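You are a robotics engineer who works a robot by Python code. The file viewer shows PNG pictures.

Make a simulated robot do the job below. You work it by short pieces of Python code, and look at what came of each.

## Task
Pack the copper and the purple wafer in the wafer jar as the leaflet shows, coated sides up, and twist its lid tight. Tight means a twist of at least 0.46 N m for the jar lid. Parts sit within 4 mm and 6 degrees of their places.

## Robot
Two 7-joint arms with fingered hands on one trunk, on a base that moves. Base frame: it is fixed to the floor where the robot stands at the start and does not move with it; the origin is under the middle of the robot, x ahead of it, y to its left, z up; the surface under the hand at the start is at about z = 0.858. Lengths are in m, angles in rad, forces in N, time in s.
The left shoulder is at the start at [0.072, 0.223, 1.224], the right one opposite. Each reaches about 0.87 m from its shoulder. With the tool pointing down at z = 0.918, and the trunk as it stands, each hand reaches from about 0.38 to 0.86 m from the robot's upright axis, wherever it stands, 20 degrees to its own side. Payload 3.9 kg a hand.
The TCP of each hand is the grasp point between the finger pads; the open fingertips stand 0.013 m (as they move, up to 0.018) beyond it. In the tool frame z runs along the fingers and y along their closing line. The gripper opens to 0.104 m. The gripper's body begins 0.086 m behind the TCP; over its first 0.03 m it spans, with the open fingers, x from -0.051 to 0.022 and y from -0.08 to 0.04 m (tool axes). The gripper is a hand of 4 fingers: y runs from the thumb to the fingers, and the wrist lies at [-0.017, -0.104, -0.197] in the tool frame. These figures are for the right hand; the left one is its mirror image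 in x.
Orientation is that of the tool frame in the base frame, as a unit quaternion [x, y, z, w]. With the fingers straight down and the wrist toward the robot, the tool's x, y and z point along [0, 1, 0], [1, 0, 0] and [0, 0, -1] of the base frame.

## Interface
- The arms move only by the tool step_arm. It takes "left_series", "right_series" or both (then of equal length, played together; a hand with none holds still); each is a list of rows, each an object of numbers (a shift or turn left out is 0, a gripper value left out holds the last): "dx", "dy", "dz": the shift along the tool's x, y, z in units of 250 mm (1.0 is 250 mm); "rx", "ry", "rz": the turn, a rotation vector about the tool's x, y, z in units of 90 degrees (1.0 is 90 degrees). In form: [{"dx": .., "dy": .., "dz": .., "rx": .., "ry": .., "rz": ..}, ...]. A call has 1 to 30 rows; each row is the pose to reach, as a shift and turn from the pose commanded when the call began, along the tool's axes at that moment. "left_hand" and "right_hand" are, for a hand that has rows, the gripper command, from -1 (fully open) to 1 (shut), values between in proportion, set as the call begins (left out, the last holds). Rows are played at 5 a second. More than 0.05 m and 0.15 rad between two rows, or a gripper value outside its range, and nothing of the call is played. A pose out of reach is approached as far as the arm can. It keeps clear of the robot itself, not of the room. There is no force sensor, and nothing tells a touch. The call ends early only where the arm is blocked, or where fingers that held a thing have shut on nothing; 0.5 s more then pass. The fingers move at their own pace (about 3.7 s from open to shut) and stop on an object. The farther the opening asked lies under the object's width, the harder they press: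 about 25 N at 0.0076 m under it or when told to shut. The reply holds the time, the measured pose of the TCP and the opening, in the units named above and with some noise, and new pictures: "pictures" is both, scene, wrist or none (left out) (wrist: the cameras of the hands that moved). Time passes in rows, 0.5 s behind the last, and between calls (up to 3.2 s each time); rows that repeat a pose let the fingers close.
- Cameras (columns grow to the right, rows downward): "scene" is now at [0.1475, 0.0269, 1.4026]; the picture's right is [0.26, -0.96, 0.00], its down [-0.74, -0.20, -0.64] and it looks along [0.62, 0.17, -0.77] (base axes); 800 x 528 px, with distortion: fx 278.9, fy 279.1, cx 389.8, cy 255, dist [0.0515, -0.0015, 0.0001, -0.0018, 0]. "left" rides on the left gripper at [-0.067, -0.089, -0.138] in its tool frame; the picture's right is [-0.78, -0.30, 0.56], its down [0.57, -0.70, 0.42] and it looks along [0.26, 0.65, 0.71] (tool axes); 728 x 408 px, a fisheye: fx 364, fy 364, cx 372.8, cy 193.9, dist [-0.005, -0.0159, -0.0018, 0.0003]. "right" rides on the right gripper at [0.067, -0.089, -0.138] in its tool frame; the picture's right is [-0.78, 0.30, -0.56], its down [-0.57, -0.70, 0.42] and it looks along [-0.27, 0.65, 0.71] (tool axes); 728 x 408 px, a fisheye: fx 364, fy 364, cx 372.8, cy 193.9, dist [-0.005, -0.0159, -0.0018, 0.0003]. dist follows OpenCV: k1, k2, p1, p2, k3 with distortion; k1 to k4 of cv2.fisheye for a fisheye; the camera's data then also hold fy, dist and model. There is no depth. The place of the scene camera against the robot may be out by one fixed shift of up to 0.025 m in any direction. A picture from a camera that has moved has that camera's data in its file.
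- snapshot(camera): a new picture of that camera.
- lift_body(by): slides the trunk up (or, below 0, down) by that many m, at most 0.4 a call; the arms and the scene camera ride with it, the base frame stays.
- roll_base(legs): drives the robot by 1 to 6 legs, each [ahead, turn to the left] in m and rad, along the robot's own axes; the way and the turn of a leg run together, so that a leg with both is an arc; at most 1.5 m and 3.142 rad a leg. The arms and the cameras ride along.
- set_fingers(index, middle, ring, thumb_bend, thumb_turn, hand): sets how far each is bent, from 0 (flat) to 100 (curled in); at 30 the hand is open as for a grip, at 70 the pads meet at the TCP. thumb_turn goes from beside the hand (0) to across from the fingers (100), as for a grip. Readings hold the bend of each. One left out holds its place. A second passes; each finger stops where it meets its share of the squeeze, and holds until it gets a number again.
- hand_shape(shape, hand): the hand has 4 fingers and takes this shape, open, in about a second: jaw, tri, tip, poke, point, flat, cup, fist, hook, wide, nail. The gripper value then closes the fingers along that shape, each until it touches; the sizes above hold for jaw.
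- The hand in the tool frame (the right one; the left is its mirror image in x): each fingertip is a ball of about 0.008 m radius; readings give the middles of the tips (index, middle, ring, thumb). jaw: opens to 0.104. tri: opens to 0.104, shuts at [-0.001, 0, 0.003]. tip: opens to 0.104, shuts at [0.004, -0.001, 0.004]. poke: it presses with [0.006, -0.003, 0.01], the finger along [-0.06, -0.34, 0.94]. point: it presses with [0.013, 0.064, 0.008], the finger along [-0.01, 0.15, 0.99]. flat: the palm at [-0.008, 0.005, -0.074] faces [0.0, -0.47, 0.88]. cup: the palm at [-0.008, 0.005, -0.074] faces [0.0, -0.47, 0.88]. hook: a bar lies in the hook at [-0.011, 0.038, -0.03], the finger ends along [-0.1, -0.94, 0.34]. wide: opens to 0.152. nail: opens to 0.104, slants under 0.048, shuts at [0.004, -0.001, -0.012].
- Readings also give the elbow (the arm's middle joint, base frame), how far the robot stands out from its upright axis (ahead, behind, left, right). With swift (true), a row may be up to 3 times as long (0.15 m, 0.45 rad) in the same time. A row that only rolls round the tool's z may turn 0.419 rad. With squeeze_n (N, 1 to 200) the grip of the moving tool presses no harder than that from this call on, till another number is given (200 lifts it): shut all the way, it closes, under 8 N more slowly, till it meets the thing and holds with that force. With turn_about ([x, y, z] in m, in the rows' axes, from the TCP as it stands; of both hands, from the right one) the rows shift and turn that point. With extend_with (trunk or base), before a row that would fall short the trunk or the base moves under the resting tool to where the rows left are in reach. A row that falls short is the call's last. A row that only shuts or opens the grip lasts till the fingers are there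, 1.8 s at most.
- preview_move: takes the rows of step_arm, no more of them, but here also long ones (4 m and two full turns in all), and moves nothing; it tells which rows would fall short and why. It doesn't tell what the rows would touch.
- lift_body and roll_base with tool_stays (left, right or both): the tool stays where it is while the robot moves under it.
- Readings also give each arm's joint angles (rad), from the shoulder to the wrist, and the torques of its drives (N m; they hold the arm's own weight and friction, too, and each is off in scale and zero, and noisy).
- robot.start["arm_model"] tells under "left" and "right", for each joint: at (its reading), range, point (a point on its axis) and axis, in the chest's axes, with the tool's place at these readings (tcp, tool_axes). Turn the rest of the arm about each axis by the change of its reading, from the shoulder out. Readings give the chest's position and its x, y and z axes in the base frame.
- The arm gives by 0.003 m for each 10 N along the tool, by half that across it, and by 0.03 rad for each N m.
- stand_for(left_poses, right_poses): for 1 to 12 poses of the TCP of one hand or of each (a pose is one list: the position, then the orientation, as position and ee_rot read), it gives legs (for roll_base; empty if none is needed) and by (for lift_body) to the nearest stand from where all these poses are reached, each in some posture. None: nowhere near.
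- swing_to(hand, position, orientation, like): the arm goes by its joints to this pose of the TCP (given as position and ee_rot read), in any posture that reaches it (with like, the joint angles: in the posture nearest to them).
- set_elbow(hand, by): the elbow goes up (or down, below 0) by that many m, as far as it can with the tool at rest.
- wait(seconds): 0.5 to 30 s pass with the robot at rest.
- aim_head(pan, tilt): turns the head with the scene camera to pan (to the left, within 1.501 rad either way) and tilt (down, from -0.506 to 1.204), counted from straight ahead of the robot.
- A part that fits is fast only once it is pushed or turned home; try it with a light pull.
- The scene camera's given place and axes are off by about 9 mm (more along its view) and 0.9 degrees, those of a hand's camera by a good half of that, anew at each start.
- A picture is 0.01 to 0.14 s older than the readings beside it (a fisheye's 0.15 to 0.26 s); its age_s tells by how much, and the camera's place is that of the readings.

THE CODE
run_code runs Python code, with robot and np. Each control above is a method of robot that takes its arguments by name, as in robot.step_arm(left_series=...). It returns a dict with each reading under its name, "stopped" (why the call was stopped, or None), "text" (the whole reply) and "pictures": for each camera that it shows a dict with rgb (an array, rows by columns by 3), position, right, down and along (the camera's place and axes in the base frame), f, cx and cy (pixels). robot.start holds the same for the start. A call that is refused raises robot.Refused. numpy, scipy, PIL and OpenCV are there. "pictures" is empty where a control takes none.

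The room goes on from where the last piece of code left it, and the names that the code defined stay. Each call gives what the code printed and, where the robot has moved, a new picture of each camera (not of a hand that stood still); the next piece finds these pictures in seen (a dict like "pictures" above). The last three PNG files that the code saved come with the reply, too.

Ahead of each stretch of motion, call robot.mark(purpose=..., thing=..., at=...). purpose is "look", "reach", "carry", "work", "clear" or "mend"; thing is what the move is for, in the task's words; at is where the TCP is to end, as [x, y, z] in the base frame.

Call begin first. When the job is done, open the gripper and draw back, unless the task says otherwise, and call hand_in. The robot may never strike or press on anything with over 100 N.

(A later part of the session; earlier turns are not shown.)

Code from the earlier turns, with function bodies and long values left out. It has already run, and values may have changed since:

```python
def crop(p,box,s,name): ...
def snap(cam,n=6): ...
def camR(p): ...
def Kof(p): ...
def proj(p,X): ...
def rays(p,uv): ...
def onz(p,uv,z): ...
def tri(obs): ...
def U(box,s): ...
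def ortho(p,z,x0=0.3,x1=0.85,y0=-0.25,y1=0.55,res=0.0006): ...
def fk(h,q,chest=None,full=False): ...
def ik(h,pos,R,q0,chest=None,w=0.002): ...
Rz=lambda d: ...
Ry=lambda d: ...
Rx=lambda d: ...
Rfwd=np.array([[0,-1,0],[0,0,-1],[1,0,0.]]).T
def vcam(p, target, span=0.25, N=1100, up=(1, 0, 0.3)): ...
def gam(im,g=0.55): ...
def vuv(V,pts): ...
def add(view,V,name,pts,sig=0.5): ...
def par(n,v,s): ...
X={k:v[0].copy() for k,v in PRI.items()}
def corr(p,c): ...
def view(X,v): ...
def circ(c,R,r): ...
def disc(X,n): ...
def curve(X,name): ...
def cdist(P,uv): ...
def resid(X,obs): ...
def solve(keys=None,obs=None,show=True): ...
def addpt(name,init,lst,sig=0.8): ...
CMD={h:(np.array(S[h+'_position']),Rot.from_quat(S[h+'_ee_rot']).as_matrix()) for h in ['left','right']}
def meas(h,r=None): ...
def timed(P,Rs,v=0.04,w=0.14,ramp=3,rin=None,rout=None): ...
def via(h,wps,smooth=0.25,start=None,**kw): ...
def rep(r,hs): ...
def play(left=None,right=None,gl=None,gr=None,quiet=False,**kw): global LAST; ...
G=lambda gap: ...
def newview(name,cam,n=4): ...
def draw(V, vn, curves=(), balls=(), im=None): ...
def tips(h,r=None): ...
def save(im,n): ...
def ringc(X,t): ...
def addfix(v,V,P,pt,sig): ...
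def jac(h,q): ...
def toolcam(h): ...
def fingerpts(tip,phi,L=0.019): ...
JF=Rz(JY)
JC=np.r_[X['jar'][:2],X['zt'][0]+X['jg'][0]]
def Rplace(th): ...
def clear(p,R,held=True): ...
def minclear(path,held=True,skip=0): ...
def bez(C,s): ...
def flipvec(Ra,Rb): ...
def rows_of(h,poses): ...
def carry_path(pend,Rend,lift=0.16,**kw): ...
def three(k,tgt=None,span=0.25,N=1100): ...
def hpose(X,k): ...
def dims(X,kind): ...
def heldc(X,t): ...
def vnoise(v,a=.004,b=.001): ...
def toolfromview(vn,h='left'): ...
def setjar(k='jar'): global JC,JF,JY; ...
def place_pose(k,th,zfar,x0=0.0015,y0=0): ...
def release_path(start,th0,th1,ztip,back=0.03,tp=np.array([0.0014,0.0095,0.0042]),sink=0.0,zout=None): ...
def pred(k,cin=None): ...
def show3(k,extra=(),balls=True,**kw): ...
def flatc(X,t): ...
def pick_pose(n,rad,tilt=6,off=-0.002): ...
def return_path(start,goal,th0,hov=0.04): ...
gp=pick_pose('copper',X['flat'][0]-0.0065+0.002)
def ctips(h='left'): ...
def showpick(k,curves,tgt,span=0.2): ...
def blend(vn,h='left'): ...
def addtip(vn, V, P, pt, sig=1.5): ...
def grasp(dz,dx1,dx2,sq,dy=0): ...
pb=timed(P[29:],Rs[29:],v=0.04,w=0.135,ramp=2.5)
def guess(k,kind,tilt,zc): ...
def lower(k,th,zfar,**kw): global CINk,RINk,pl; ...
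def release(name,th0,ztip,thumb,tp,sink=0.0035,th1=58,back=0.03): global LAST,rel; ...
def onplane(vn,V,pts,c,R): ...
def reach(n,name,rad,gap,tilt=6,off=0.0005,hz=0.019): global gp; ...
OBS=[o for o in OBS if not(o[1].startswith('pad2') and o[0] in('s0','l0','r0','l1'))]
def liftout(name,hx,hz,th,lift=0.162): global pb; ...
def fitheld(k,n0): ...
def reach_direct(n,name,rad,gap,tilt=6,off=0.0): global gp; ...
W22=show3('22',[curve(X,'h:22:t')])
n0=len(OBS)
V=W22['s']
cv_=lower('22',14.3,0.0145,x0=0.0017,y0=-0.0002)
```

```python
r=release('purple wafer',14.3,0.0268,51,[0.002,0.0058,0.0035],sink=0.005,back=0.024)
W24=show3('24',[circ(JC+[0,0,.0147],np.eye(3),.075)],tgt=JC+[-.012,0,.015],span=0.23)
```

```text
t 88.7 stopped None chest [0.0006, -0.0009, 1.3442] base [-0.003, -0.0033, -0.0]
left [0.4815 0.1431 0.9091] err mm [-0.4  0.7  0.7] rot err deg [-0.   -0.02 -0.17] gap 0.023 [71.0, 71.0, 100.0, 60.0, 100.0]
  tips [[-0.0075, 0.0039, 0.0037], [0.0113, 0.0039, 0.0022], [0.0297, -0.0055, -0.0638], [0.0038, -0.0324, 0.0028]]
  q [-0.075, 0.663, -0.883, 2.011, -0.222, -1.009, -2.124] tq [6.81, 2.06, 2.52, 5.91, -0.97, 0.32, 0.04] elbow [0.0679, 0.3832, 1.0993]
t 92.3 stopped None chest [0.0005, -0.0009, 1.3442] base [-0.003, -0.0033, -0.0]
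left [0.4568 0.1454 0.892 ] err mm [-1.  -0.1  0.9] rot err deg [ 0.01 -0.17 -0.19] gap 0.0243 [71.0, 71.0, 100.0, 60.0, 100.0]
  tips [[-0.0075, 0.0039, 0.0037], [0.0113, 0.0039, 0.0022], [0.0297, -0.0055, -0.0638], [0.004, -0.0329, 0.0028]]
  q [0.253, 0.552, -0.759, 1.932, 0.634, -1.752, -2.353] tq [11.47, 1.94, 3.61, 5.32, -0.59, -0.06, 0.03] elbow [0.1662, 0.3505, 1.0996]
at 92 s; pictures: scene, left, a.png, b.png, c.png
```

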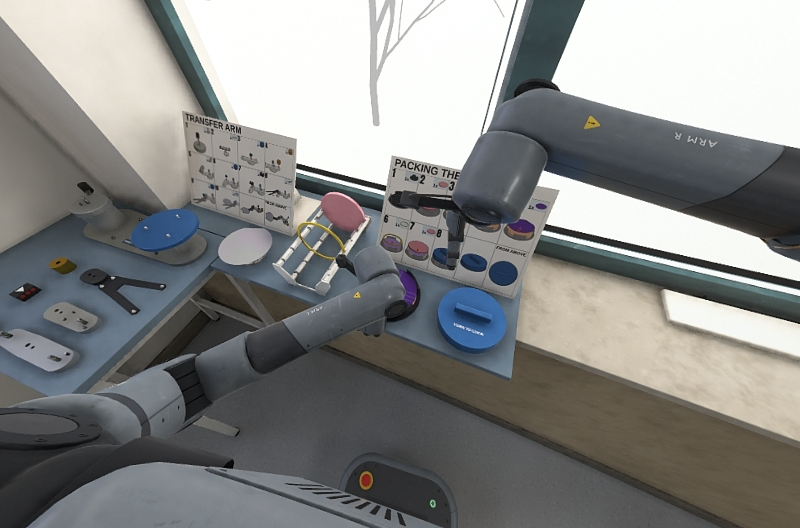

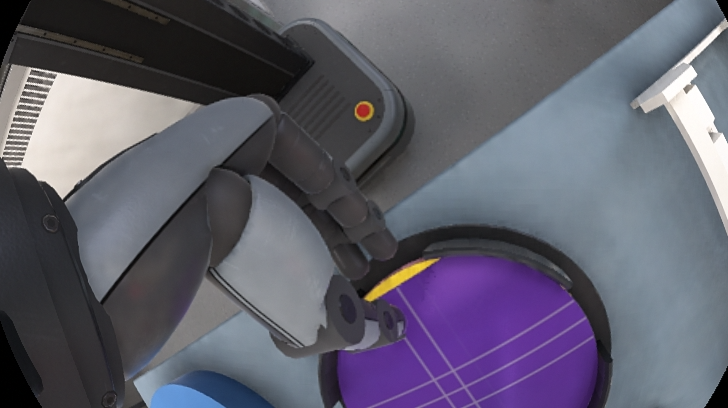

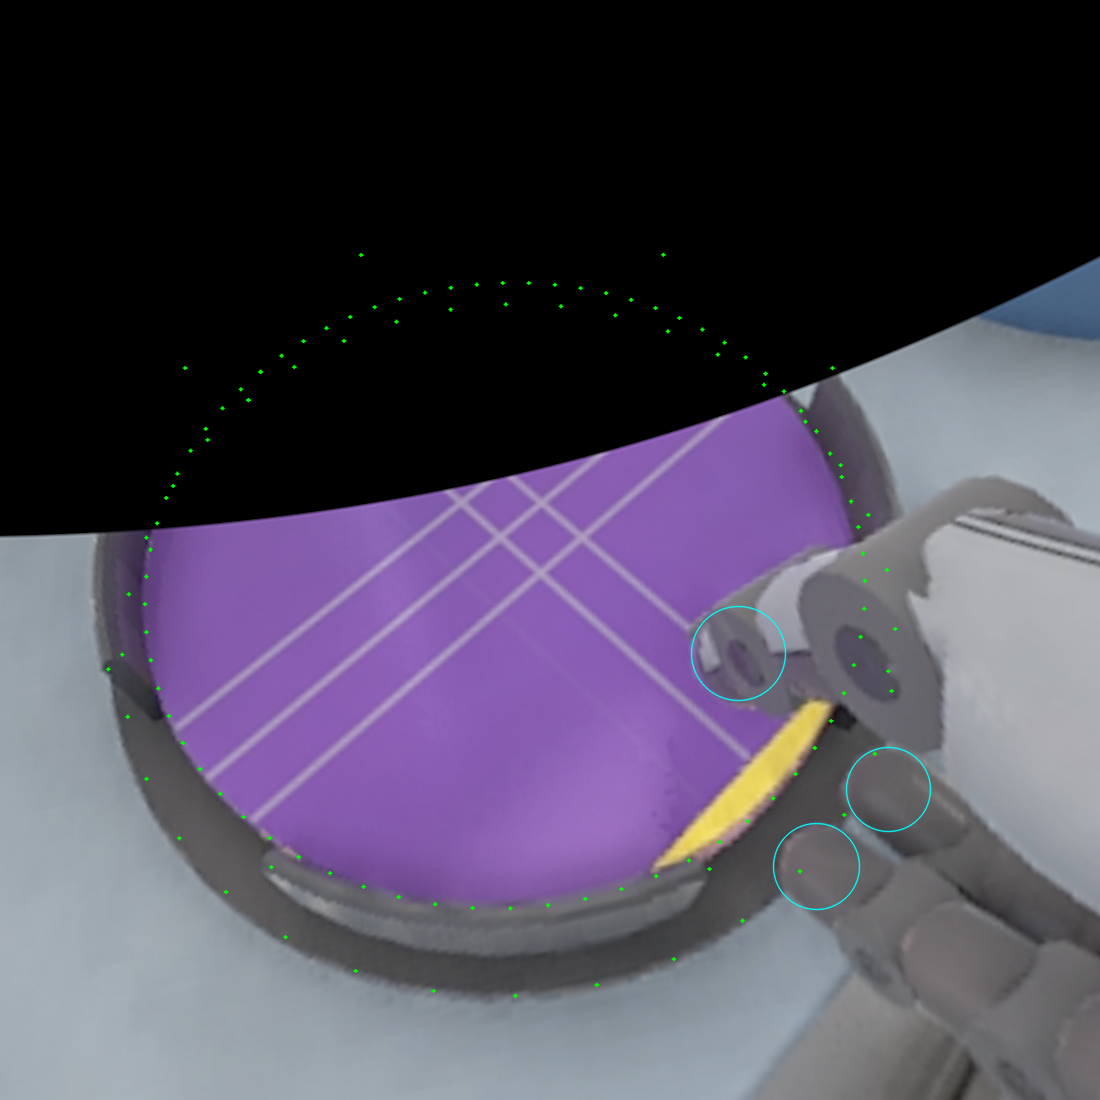

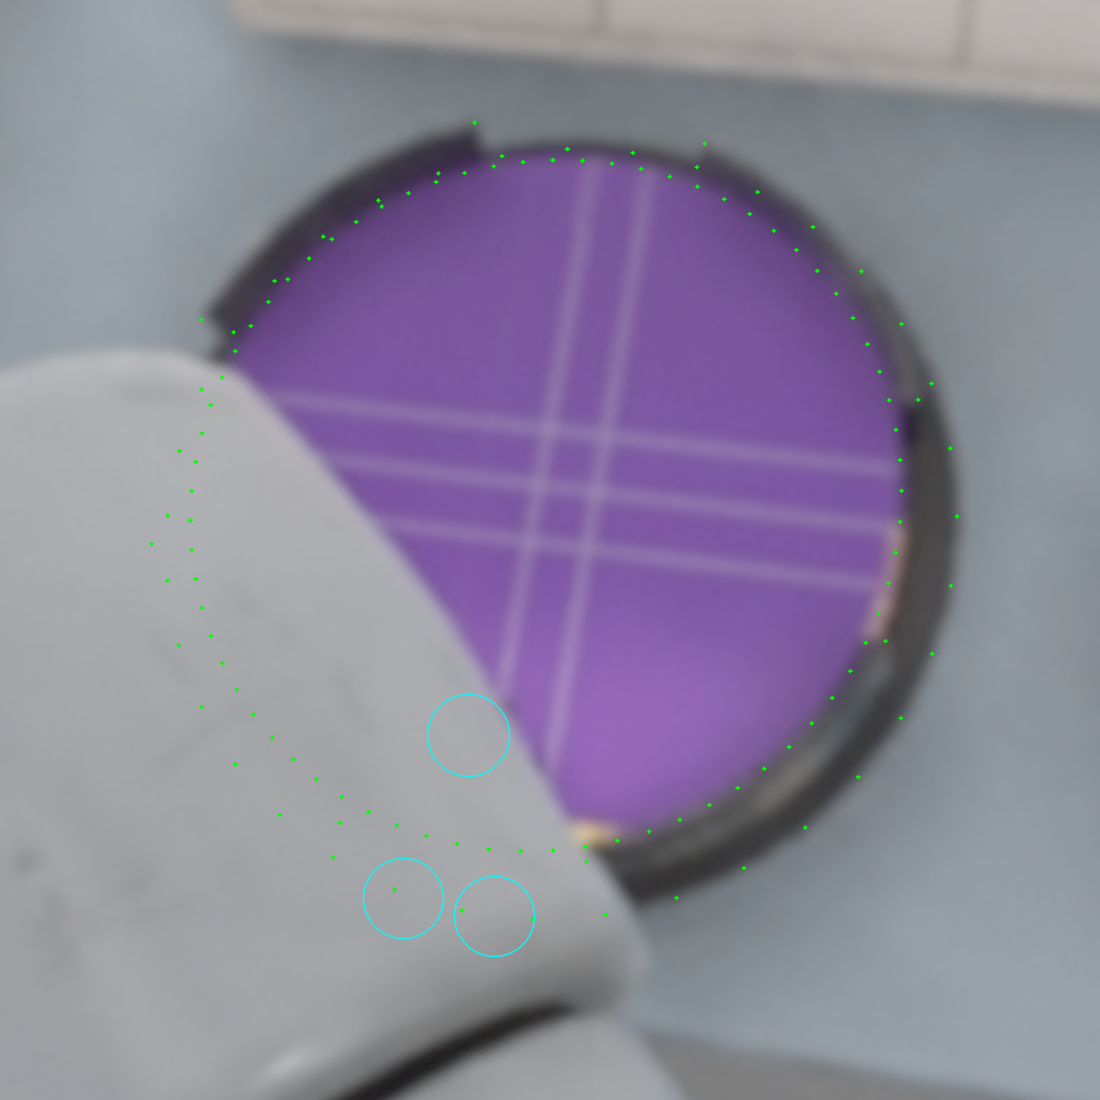

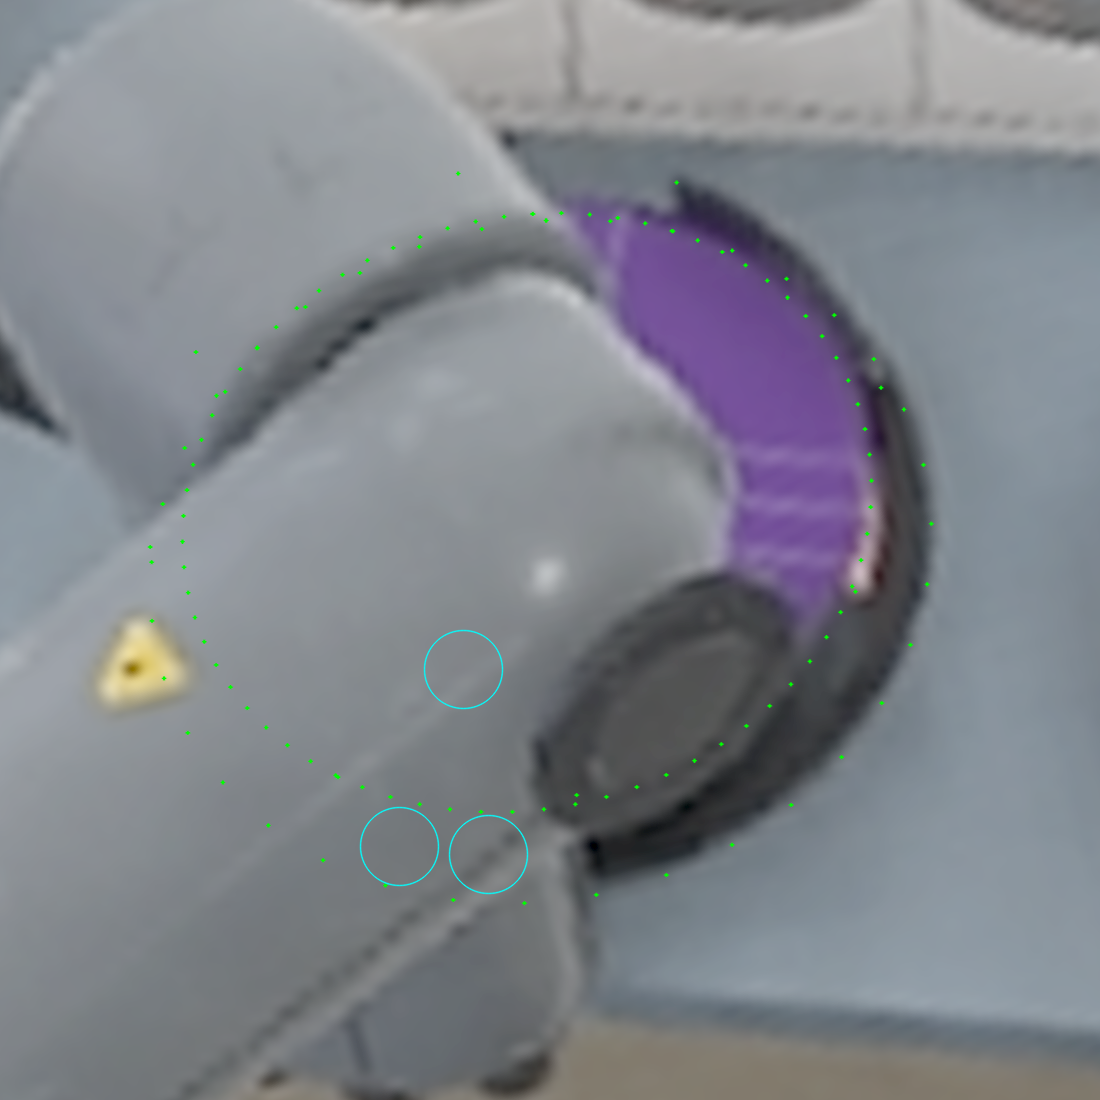

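```python
r=reach_direct('ring1','spacer ring',0.0712,0.018,off=0.0)
W25=showpick('25',['rg:1:of','rg:1:if'],gp[0]+[.01,-.01,-.02]);blend('l25')
```

```text
29 {'rack': (np.float64(0.098), 9), 'discs': (np.float64(0.02), 23), 'leaf': (np.float64(0.153), 23), 'leaf2': (np.float64(0.145), 23), 'right': (np.float64(0.051), 2), 'jar': (np.float64(0.029), 2)}
every row is in reach

t 98.3 stopped None chest [0.0005, -0.0008, 1.3441] base [-0.003, -0.0033, -0.0]
left [0.6103 0.3509 1.0188] err mm [-0.5  1.5 -0.2] rot err deg [ 0.06 -0.01 -0.05] gap 0.0191 [63.0, 63.0, 95.0, 62.0, 100.0]
  tips [[-0.0074, 0.0171, 0.004], [0.0107, 0.0174, 0.004], [0.0305, -0.0075, -0.0543], [-0.0002, -0.0178, 0.0022]]
  q [0.253, 0.223, 0.201, 1.775, 0.344, -1.316, -0.195] tq [14.28, 4.11, 0.2, 6.52, -0.47, 0.76, 0.16] elbow [0.1769, 0.2883, 1.0789]
at 98 s; pictures: scene, left, a.png, b.png, c.png
```

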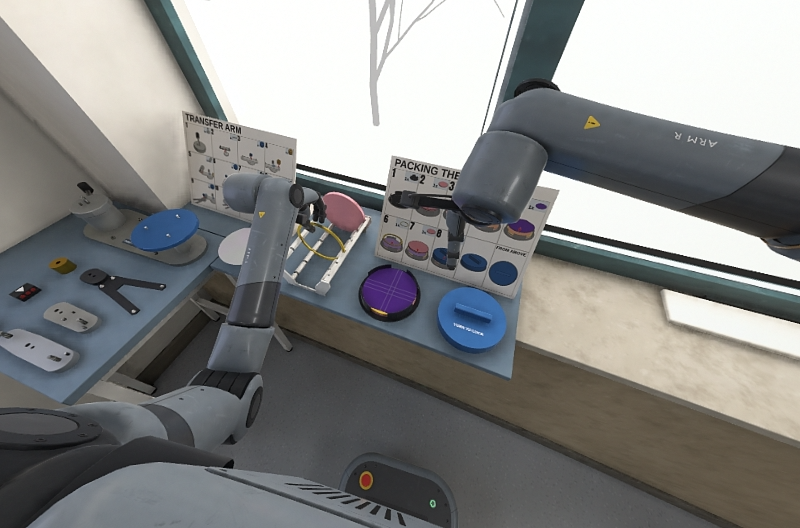

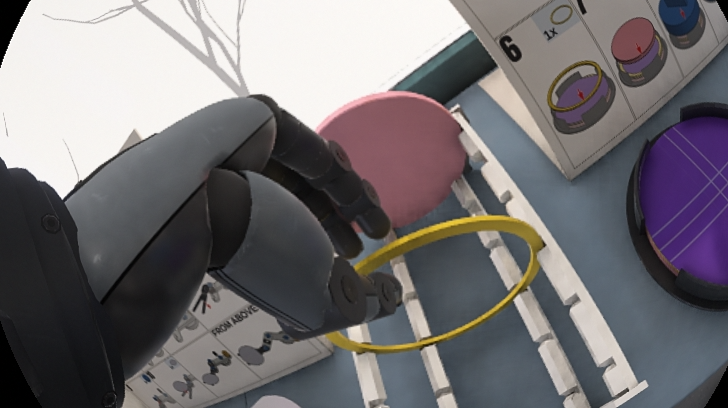

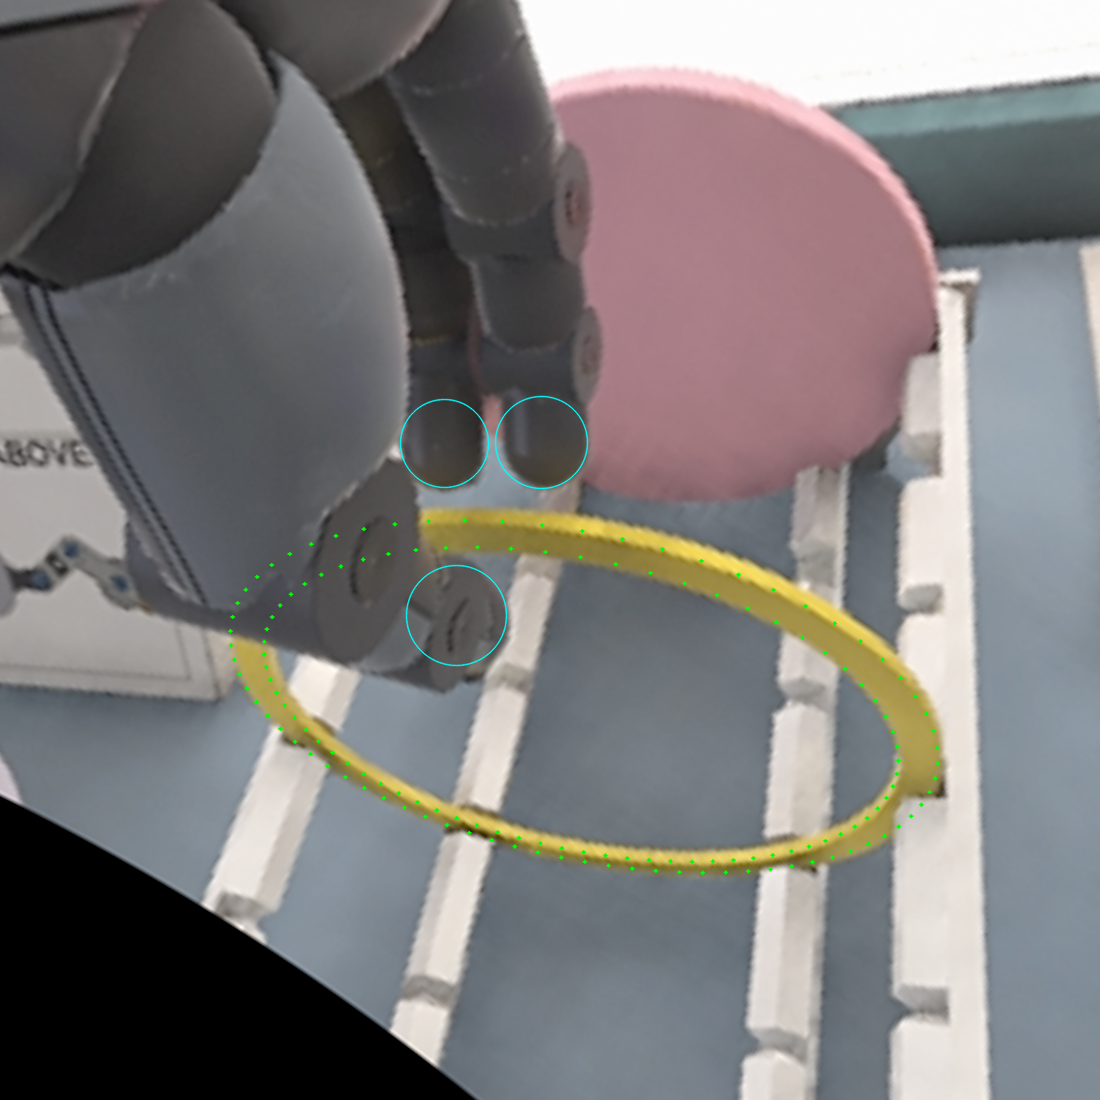

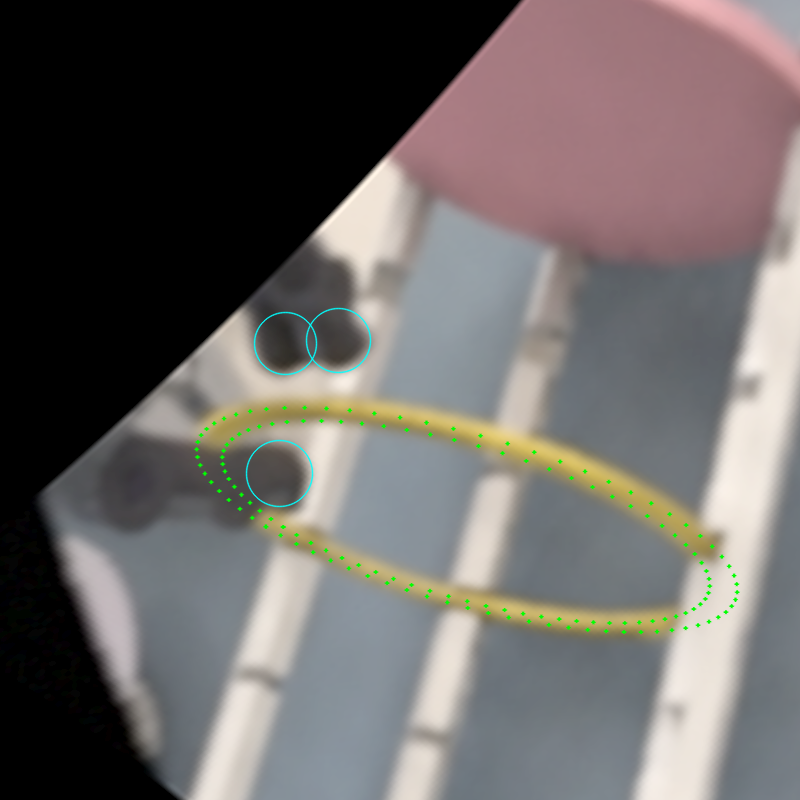

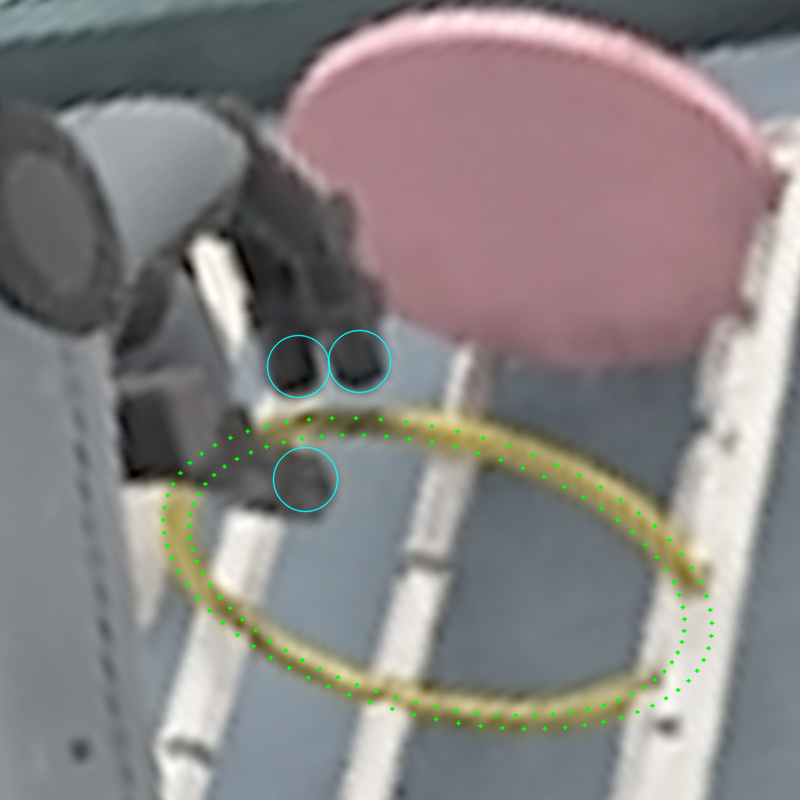

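```python
r=play(left=[CMD['left']],gl=1,squeeze_n=12)
r=liftout('spacer ring',-0.074,0.072,15)
```

```text
t 100.0 stopped None chest [0.0006, -0.0008, 1.3441] base [-0.003, -0.0033, -0.0]
left [0.6103 0.3505 1.0188] err mm [-0.5  1.1 -0.2] rot err deg [ 0.13 -0.1  -0.05] gap 0.0014 [71.0, 71.0, 98.0, 68.0, 100.0]
  tips [[-0.0069, 0.0062, 0.0029], [0.011, 0.0056, 0.0036], [0.0296, -0.0065, -0.0593], [0.0001, -0.0087, 0.0016]]
  q [0.253, 0.223, 0.201, 1.775, 0.344, -1.316, -0.195] tq [14.51, 5.11, 0.49, 6.15, -0.41, 0.68, 0.13] elbow [0.1769, 0.2883, 1.0789]
10 26 {'rack': (np.float64(0.039), 22), 'discs': (np.float64(0.011), 15), 'leaf': (np.float64(0.046), 25), 'leaf2': (np.float64(0.133), 2), 'right': (np.float64(0.075), 17), 'jar': (np.float64(0.002), 25)}
t 102.5 stopped None chest [0.0006, -0.0008, 1.3441] base [-0.003, -0.0033, -0.0]
left [0.6103 0.3495 1.1819] err mm [-0.5  0.1  0.9] rot err deg [ 0.13 -0.1  -0.05] gap 0.0013 [70.0, 71.0, 100.0, 68.0, 100.0]
  tips [[-0.007, 0.006, 0.0041], [0.0108, 0.005, 0.0027], [0.0308, -0.0047, -0.064], [0.0001, -0.0087, 0.0016]]
  q [0.506, 0.353, 0.251, 1.901, 0.415, -1.7, -0.072] tq [16.79, 6.1, 0.78, 4.77, -0.31, 0.71, 0.14] elbow [0.2437, 0.3145, 1.126]
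at 103 s; pictures: scene, left
```

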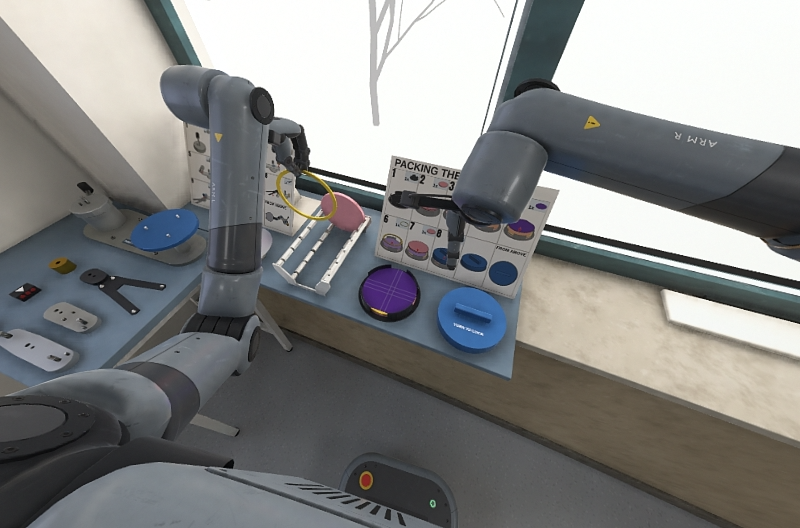

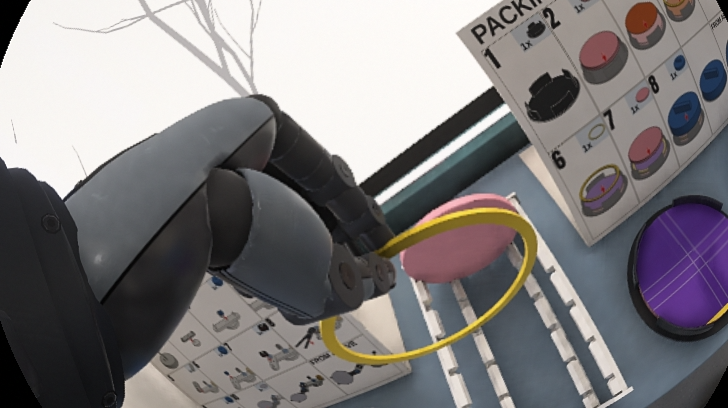

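```python
r=play(left=pb)
guess('26','ring',7,0.071)
W26=show3('26',[curve(X,'h:26:t')]);blend('l26')
```

```text
t 108.1 stopped None chest [0.0006, -0.001, 1.3444] base [-0.003, -0.0033, -0.0]
left [0.4685 0.1399 0.9357] err mm [-1.3 -1.1  0.5] rot err deg [ 0.09  0.09 -0.07] gap 0.0002 [70.0, 71.0, 100.0, 69.0, 100.0]
  tips [[-0.0069, 0.007, 0.0043], [0.0108, 0.005, 0.0027], [0.0308, -0.0047, -0.064], [0.0001, -0.0087, 0.0016]]
  q [0.108, 0.88, -1.082, 2.136, -0.161, -1.094, -1.89] tq [8.34, 3.7, 3.26, 5.69, -0.96, 0.22, -0.03] elbow [0.116, 0.4295, 1.1426]
at 108 s; pictures: scene, left, a.png, b.png, c.png
```

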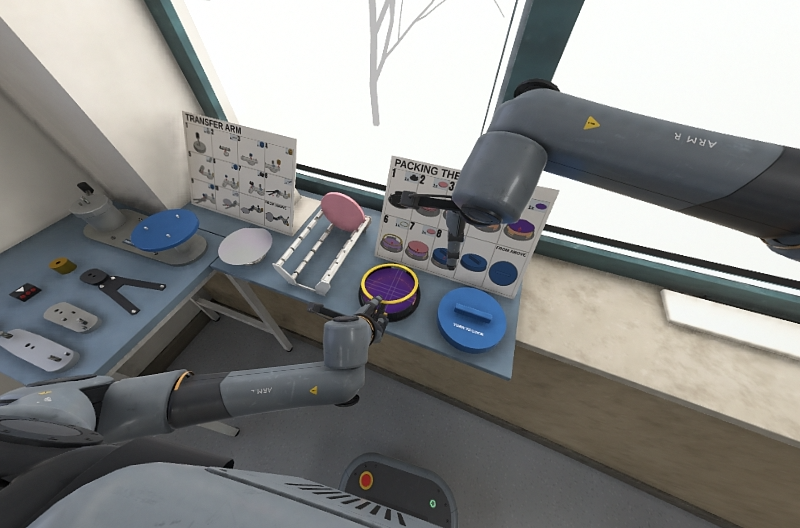

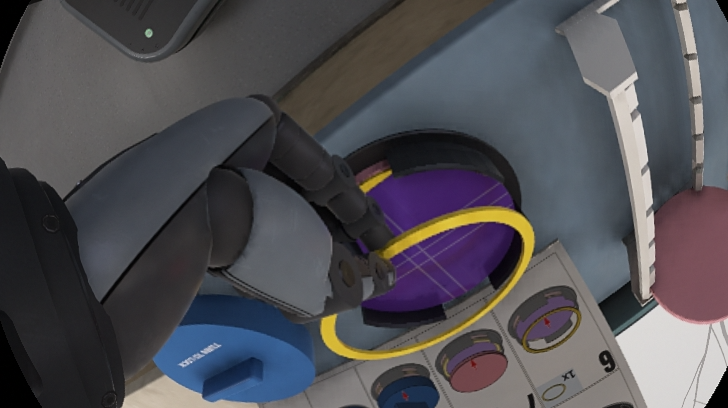

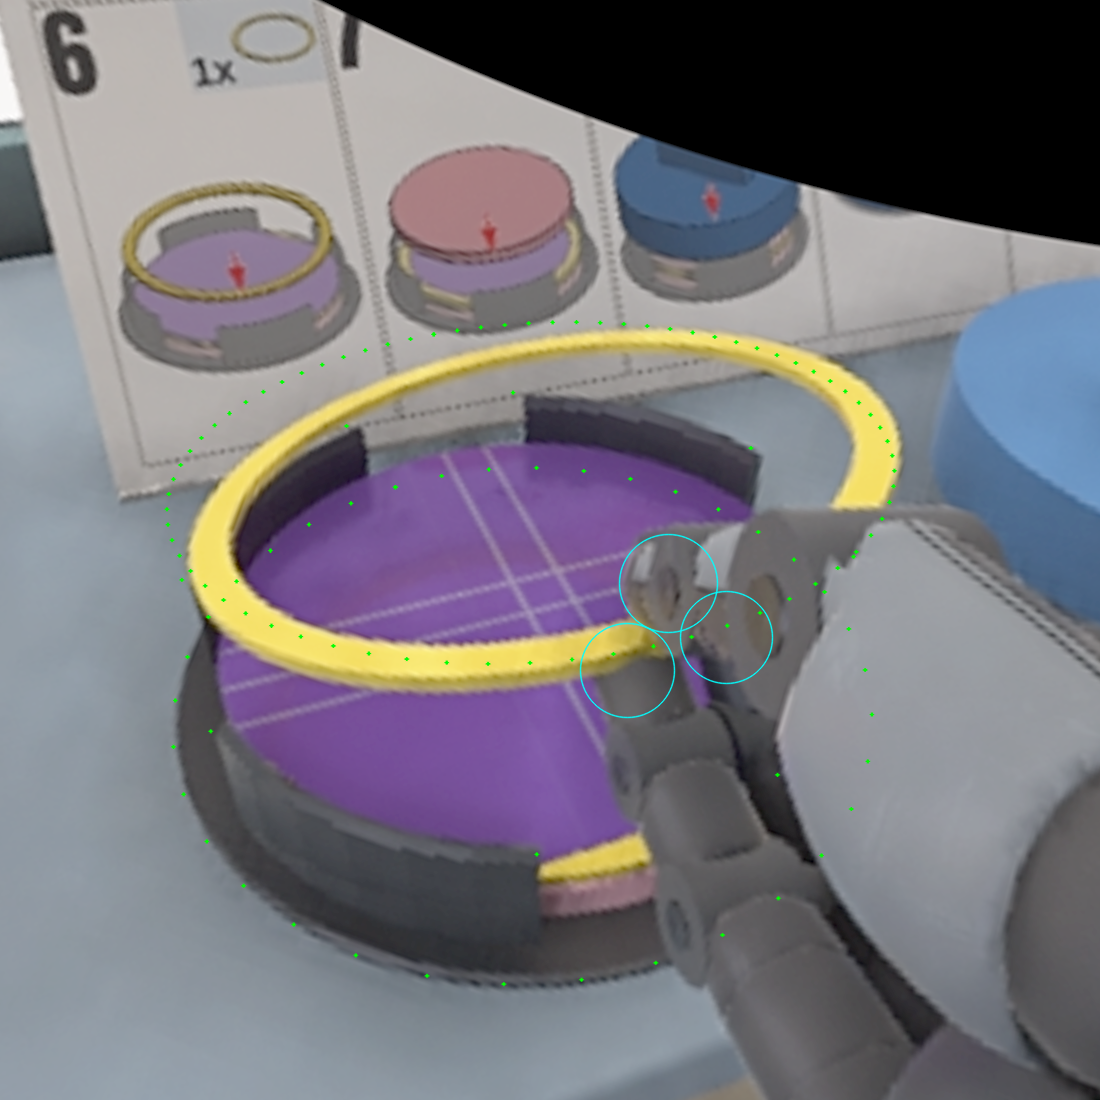

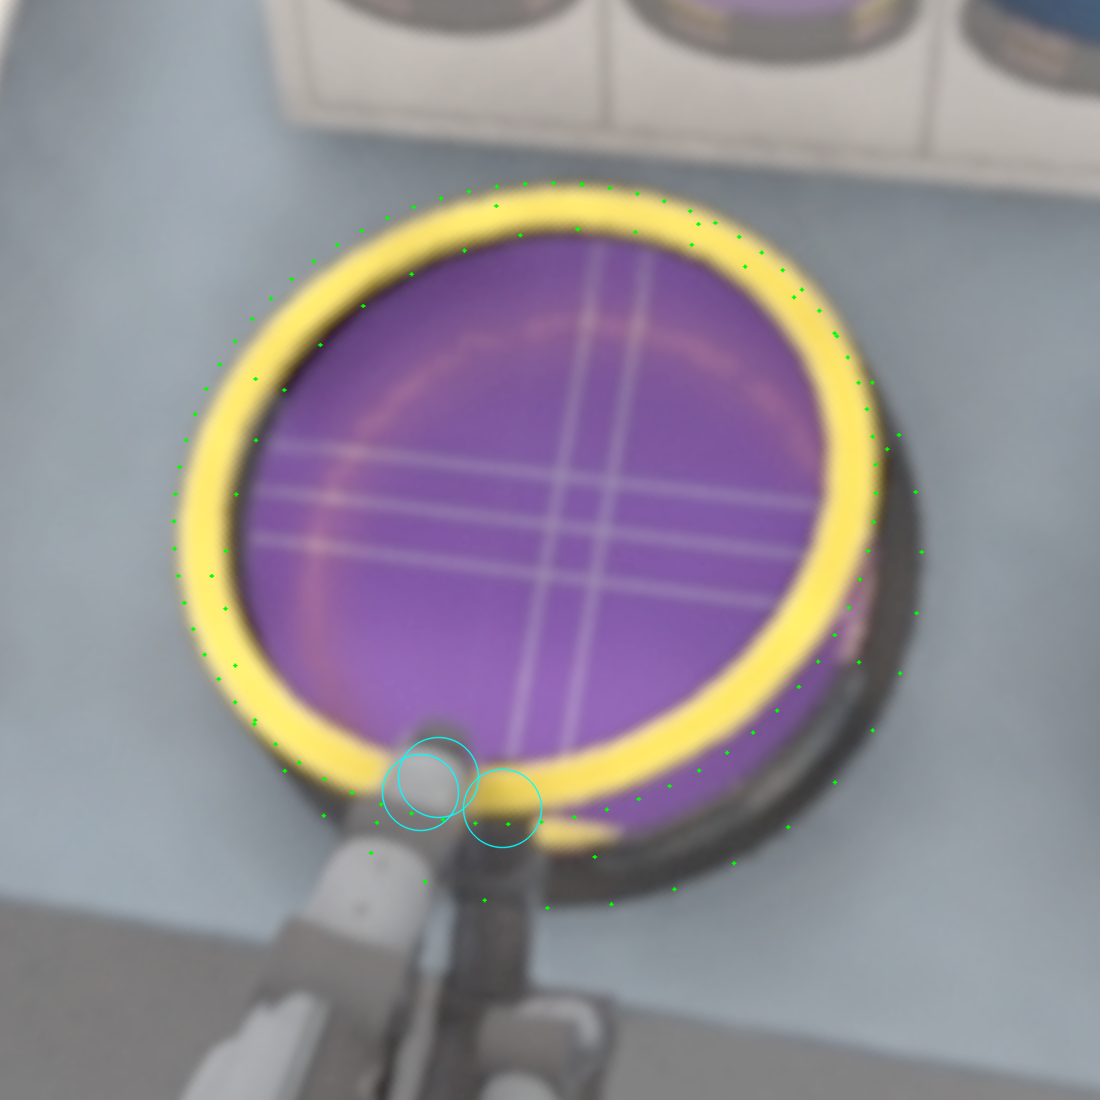

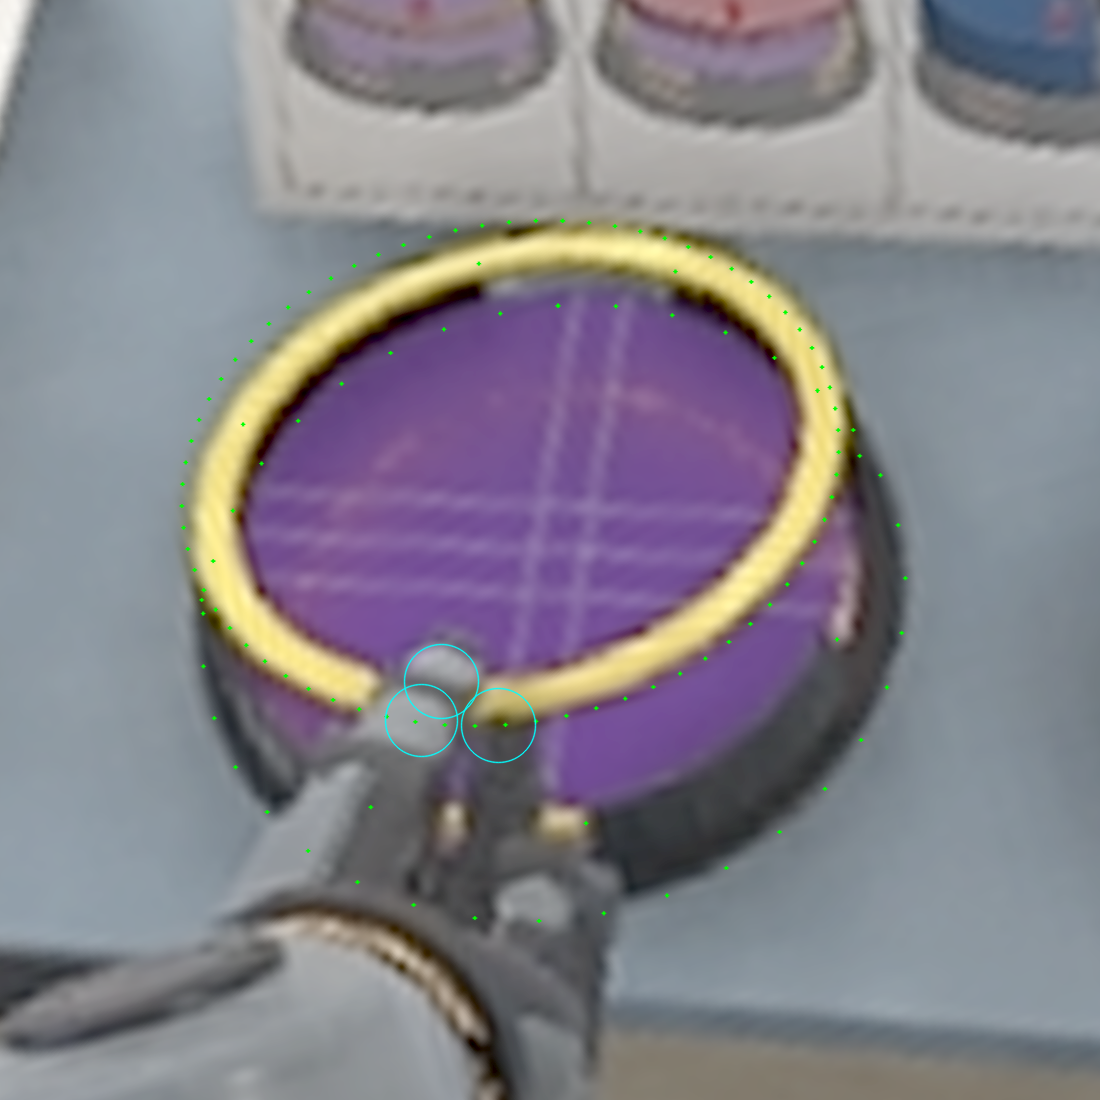

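```python
n0=len(OBS);V=W26['l']
add('l26',V,'h:26:t',[(187,560),(220,485),(300,420),(400,373),(520,341),(650,326),(780,340),(860,380),(902,455),(235,628),(320,664),(440,679),(560,671)])
add('l26',V,'jar:b0',[(225,862),(300,924),(400,966),(520,987),(640,977)],.8)
add('l26',V,'jar:it',[(262,761),(320,796),(420,832),(500,843)],.7);add('l26',V,'jar:it:3',[(540,846)]);add('l26',V,'jar:ot:7',[(524,395)]);add('l26',V,'jar:ot:0',[(361,425)]);add('l26',V,'jar:ot:6',[(762,453)])
V=W26['r']
add('r26',V,'h:26:m',[(204,540),(235,400),(325,294),(440,229),(570,208),(700,238),(805,325),(853,460),(822,605),(730,717),(600,782),(255,690)],.6)
add('r26',V,'jar:b0',[(570,908),(700,879),(828,787),(905,660)],.7);add('r26',V,'jar:bf',[(923,540),(903,440)],.7)
V=W26['s']
add('s26',V,'h:26:m',[(213,520),(250,398),(335,318),(440,266),(570,243),(700,266),(795,335),(825,440),(775,565),(690,638),(580,685),(265,645)],.6)
add('s26',V,'jar:b0',[(690,880),(800,802),(878,700)],.6);add('s26',V,'jar:bf',[(905,580),(888,490)],.6)
fitheld('26',n0)
ROLL=0.0
def Rplace(th): return JF@Rx(ROLL)@Ry(th)@Rfwd
ROLL=4.0
for th in [16,17,18]: pl=place_pose('26',th,0.0152)
```

```text
h26 [ 0.54    0.1311  0.9225  0.1833 -0.0995] +- [0.0004 0.0003 0.0004 0.0035 0.0043]
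v_l26 [-0.0013  0.0072 -0.0107  0.0001 -0.0001 -0.0002] +- [0.0017 0.0021 0.0032 0.0005 0.0004 0.0005]
v_r26 [-0.0008  0.     -0.0008 -0.0006  0.0004  0.0011] +- [0.0017 0.0016 0.0019 0.0007 0.0007 0.0009]
v_s26 [-0.001  -0.0004  0.     -0.0002  0.0003 -0.    ] +- [0.0008 0.0008 0.001  0.0005 0.0005 0.0005]
rms 0.9603587879165021
in jar [-0.0031 -0.0009  0.0592] tilt [10.5015 -5.7016]
[ 0.0948 -0.0168  0.2777] in tool [ 0.0014 -0.0057  0.0718]
tips in disc [[-0.0683  0.0085 -0.0066]
 [-0.0696 -0.0093 -0.0062]
 [-0.1352 -0.0311  0.0066]
 [-0.0697  0.      0.0085]]
cin [ 0.0009 -0.006   0.0718] disc normal [0.1984 0.0311 0.9796] tip centre in jar [-0.0675 -0.0015  0.0393]
cin [ 0.0009 -0.006   0.0718] disc normal [0.2154 0.0313 0.976 ] tip centre in jar [-0.0673 -0.0016  0.0417]
cin [ 0.0009 -0.006   0.0718] disc normal [0.2323 0.0316 0.9721] tip centre in jar [-0.0672 -0.0017  0.0442]
at 108 s; pictures: none, as the robot has not moved
```

```python
ROLL=3.5
cv_=lower('26',16.6,0.0155,x0=0.0013,y0=0.0)
W27=show3('27',[cv_],tgt=JC+[-.012,0,.015],span=0.23)
```

```text
cin [ 0.0009 -0.006   0.0718] disc normal [0.2086 0.0398 0.9772] tip centre in jar [-0.0676 -0.0015  0.0412]
t 109.7 stopped None chest [0.0006, -0.0008, 1.3444] base [-0.003, -0.0033, -0.0]
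left [0.4726 0.1411 0.9114] err mm [-2.   0.7  0.1] rot err deg [-0.25 -0.16 -0.26] gap 0.0002 [70.0, 71.0, 100.0, 69.0, 100.0]
  tips [[-0.0069, 0.007, 0.0043], [0.0108, 0.005, 0.0027], [0.0308, -0.0047, -0.064], [0.0001, -0.0087, 0.0016]]
  q [0.141, 0.833, -1.119, 2.053, -0.168, -1.115, -1.904] tq [7.61, 3.33, 2.96, 5.52, -1.09, 0.22, 0.06] elbow [0.1255, 0.4167, 1.1339]
at 110 s; pictures: scene, left, a.png, b.png, c.png
```

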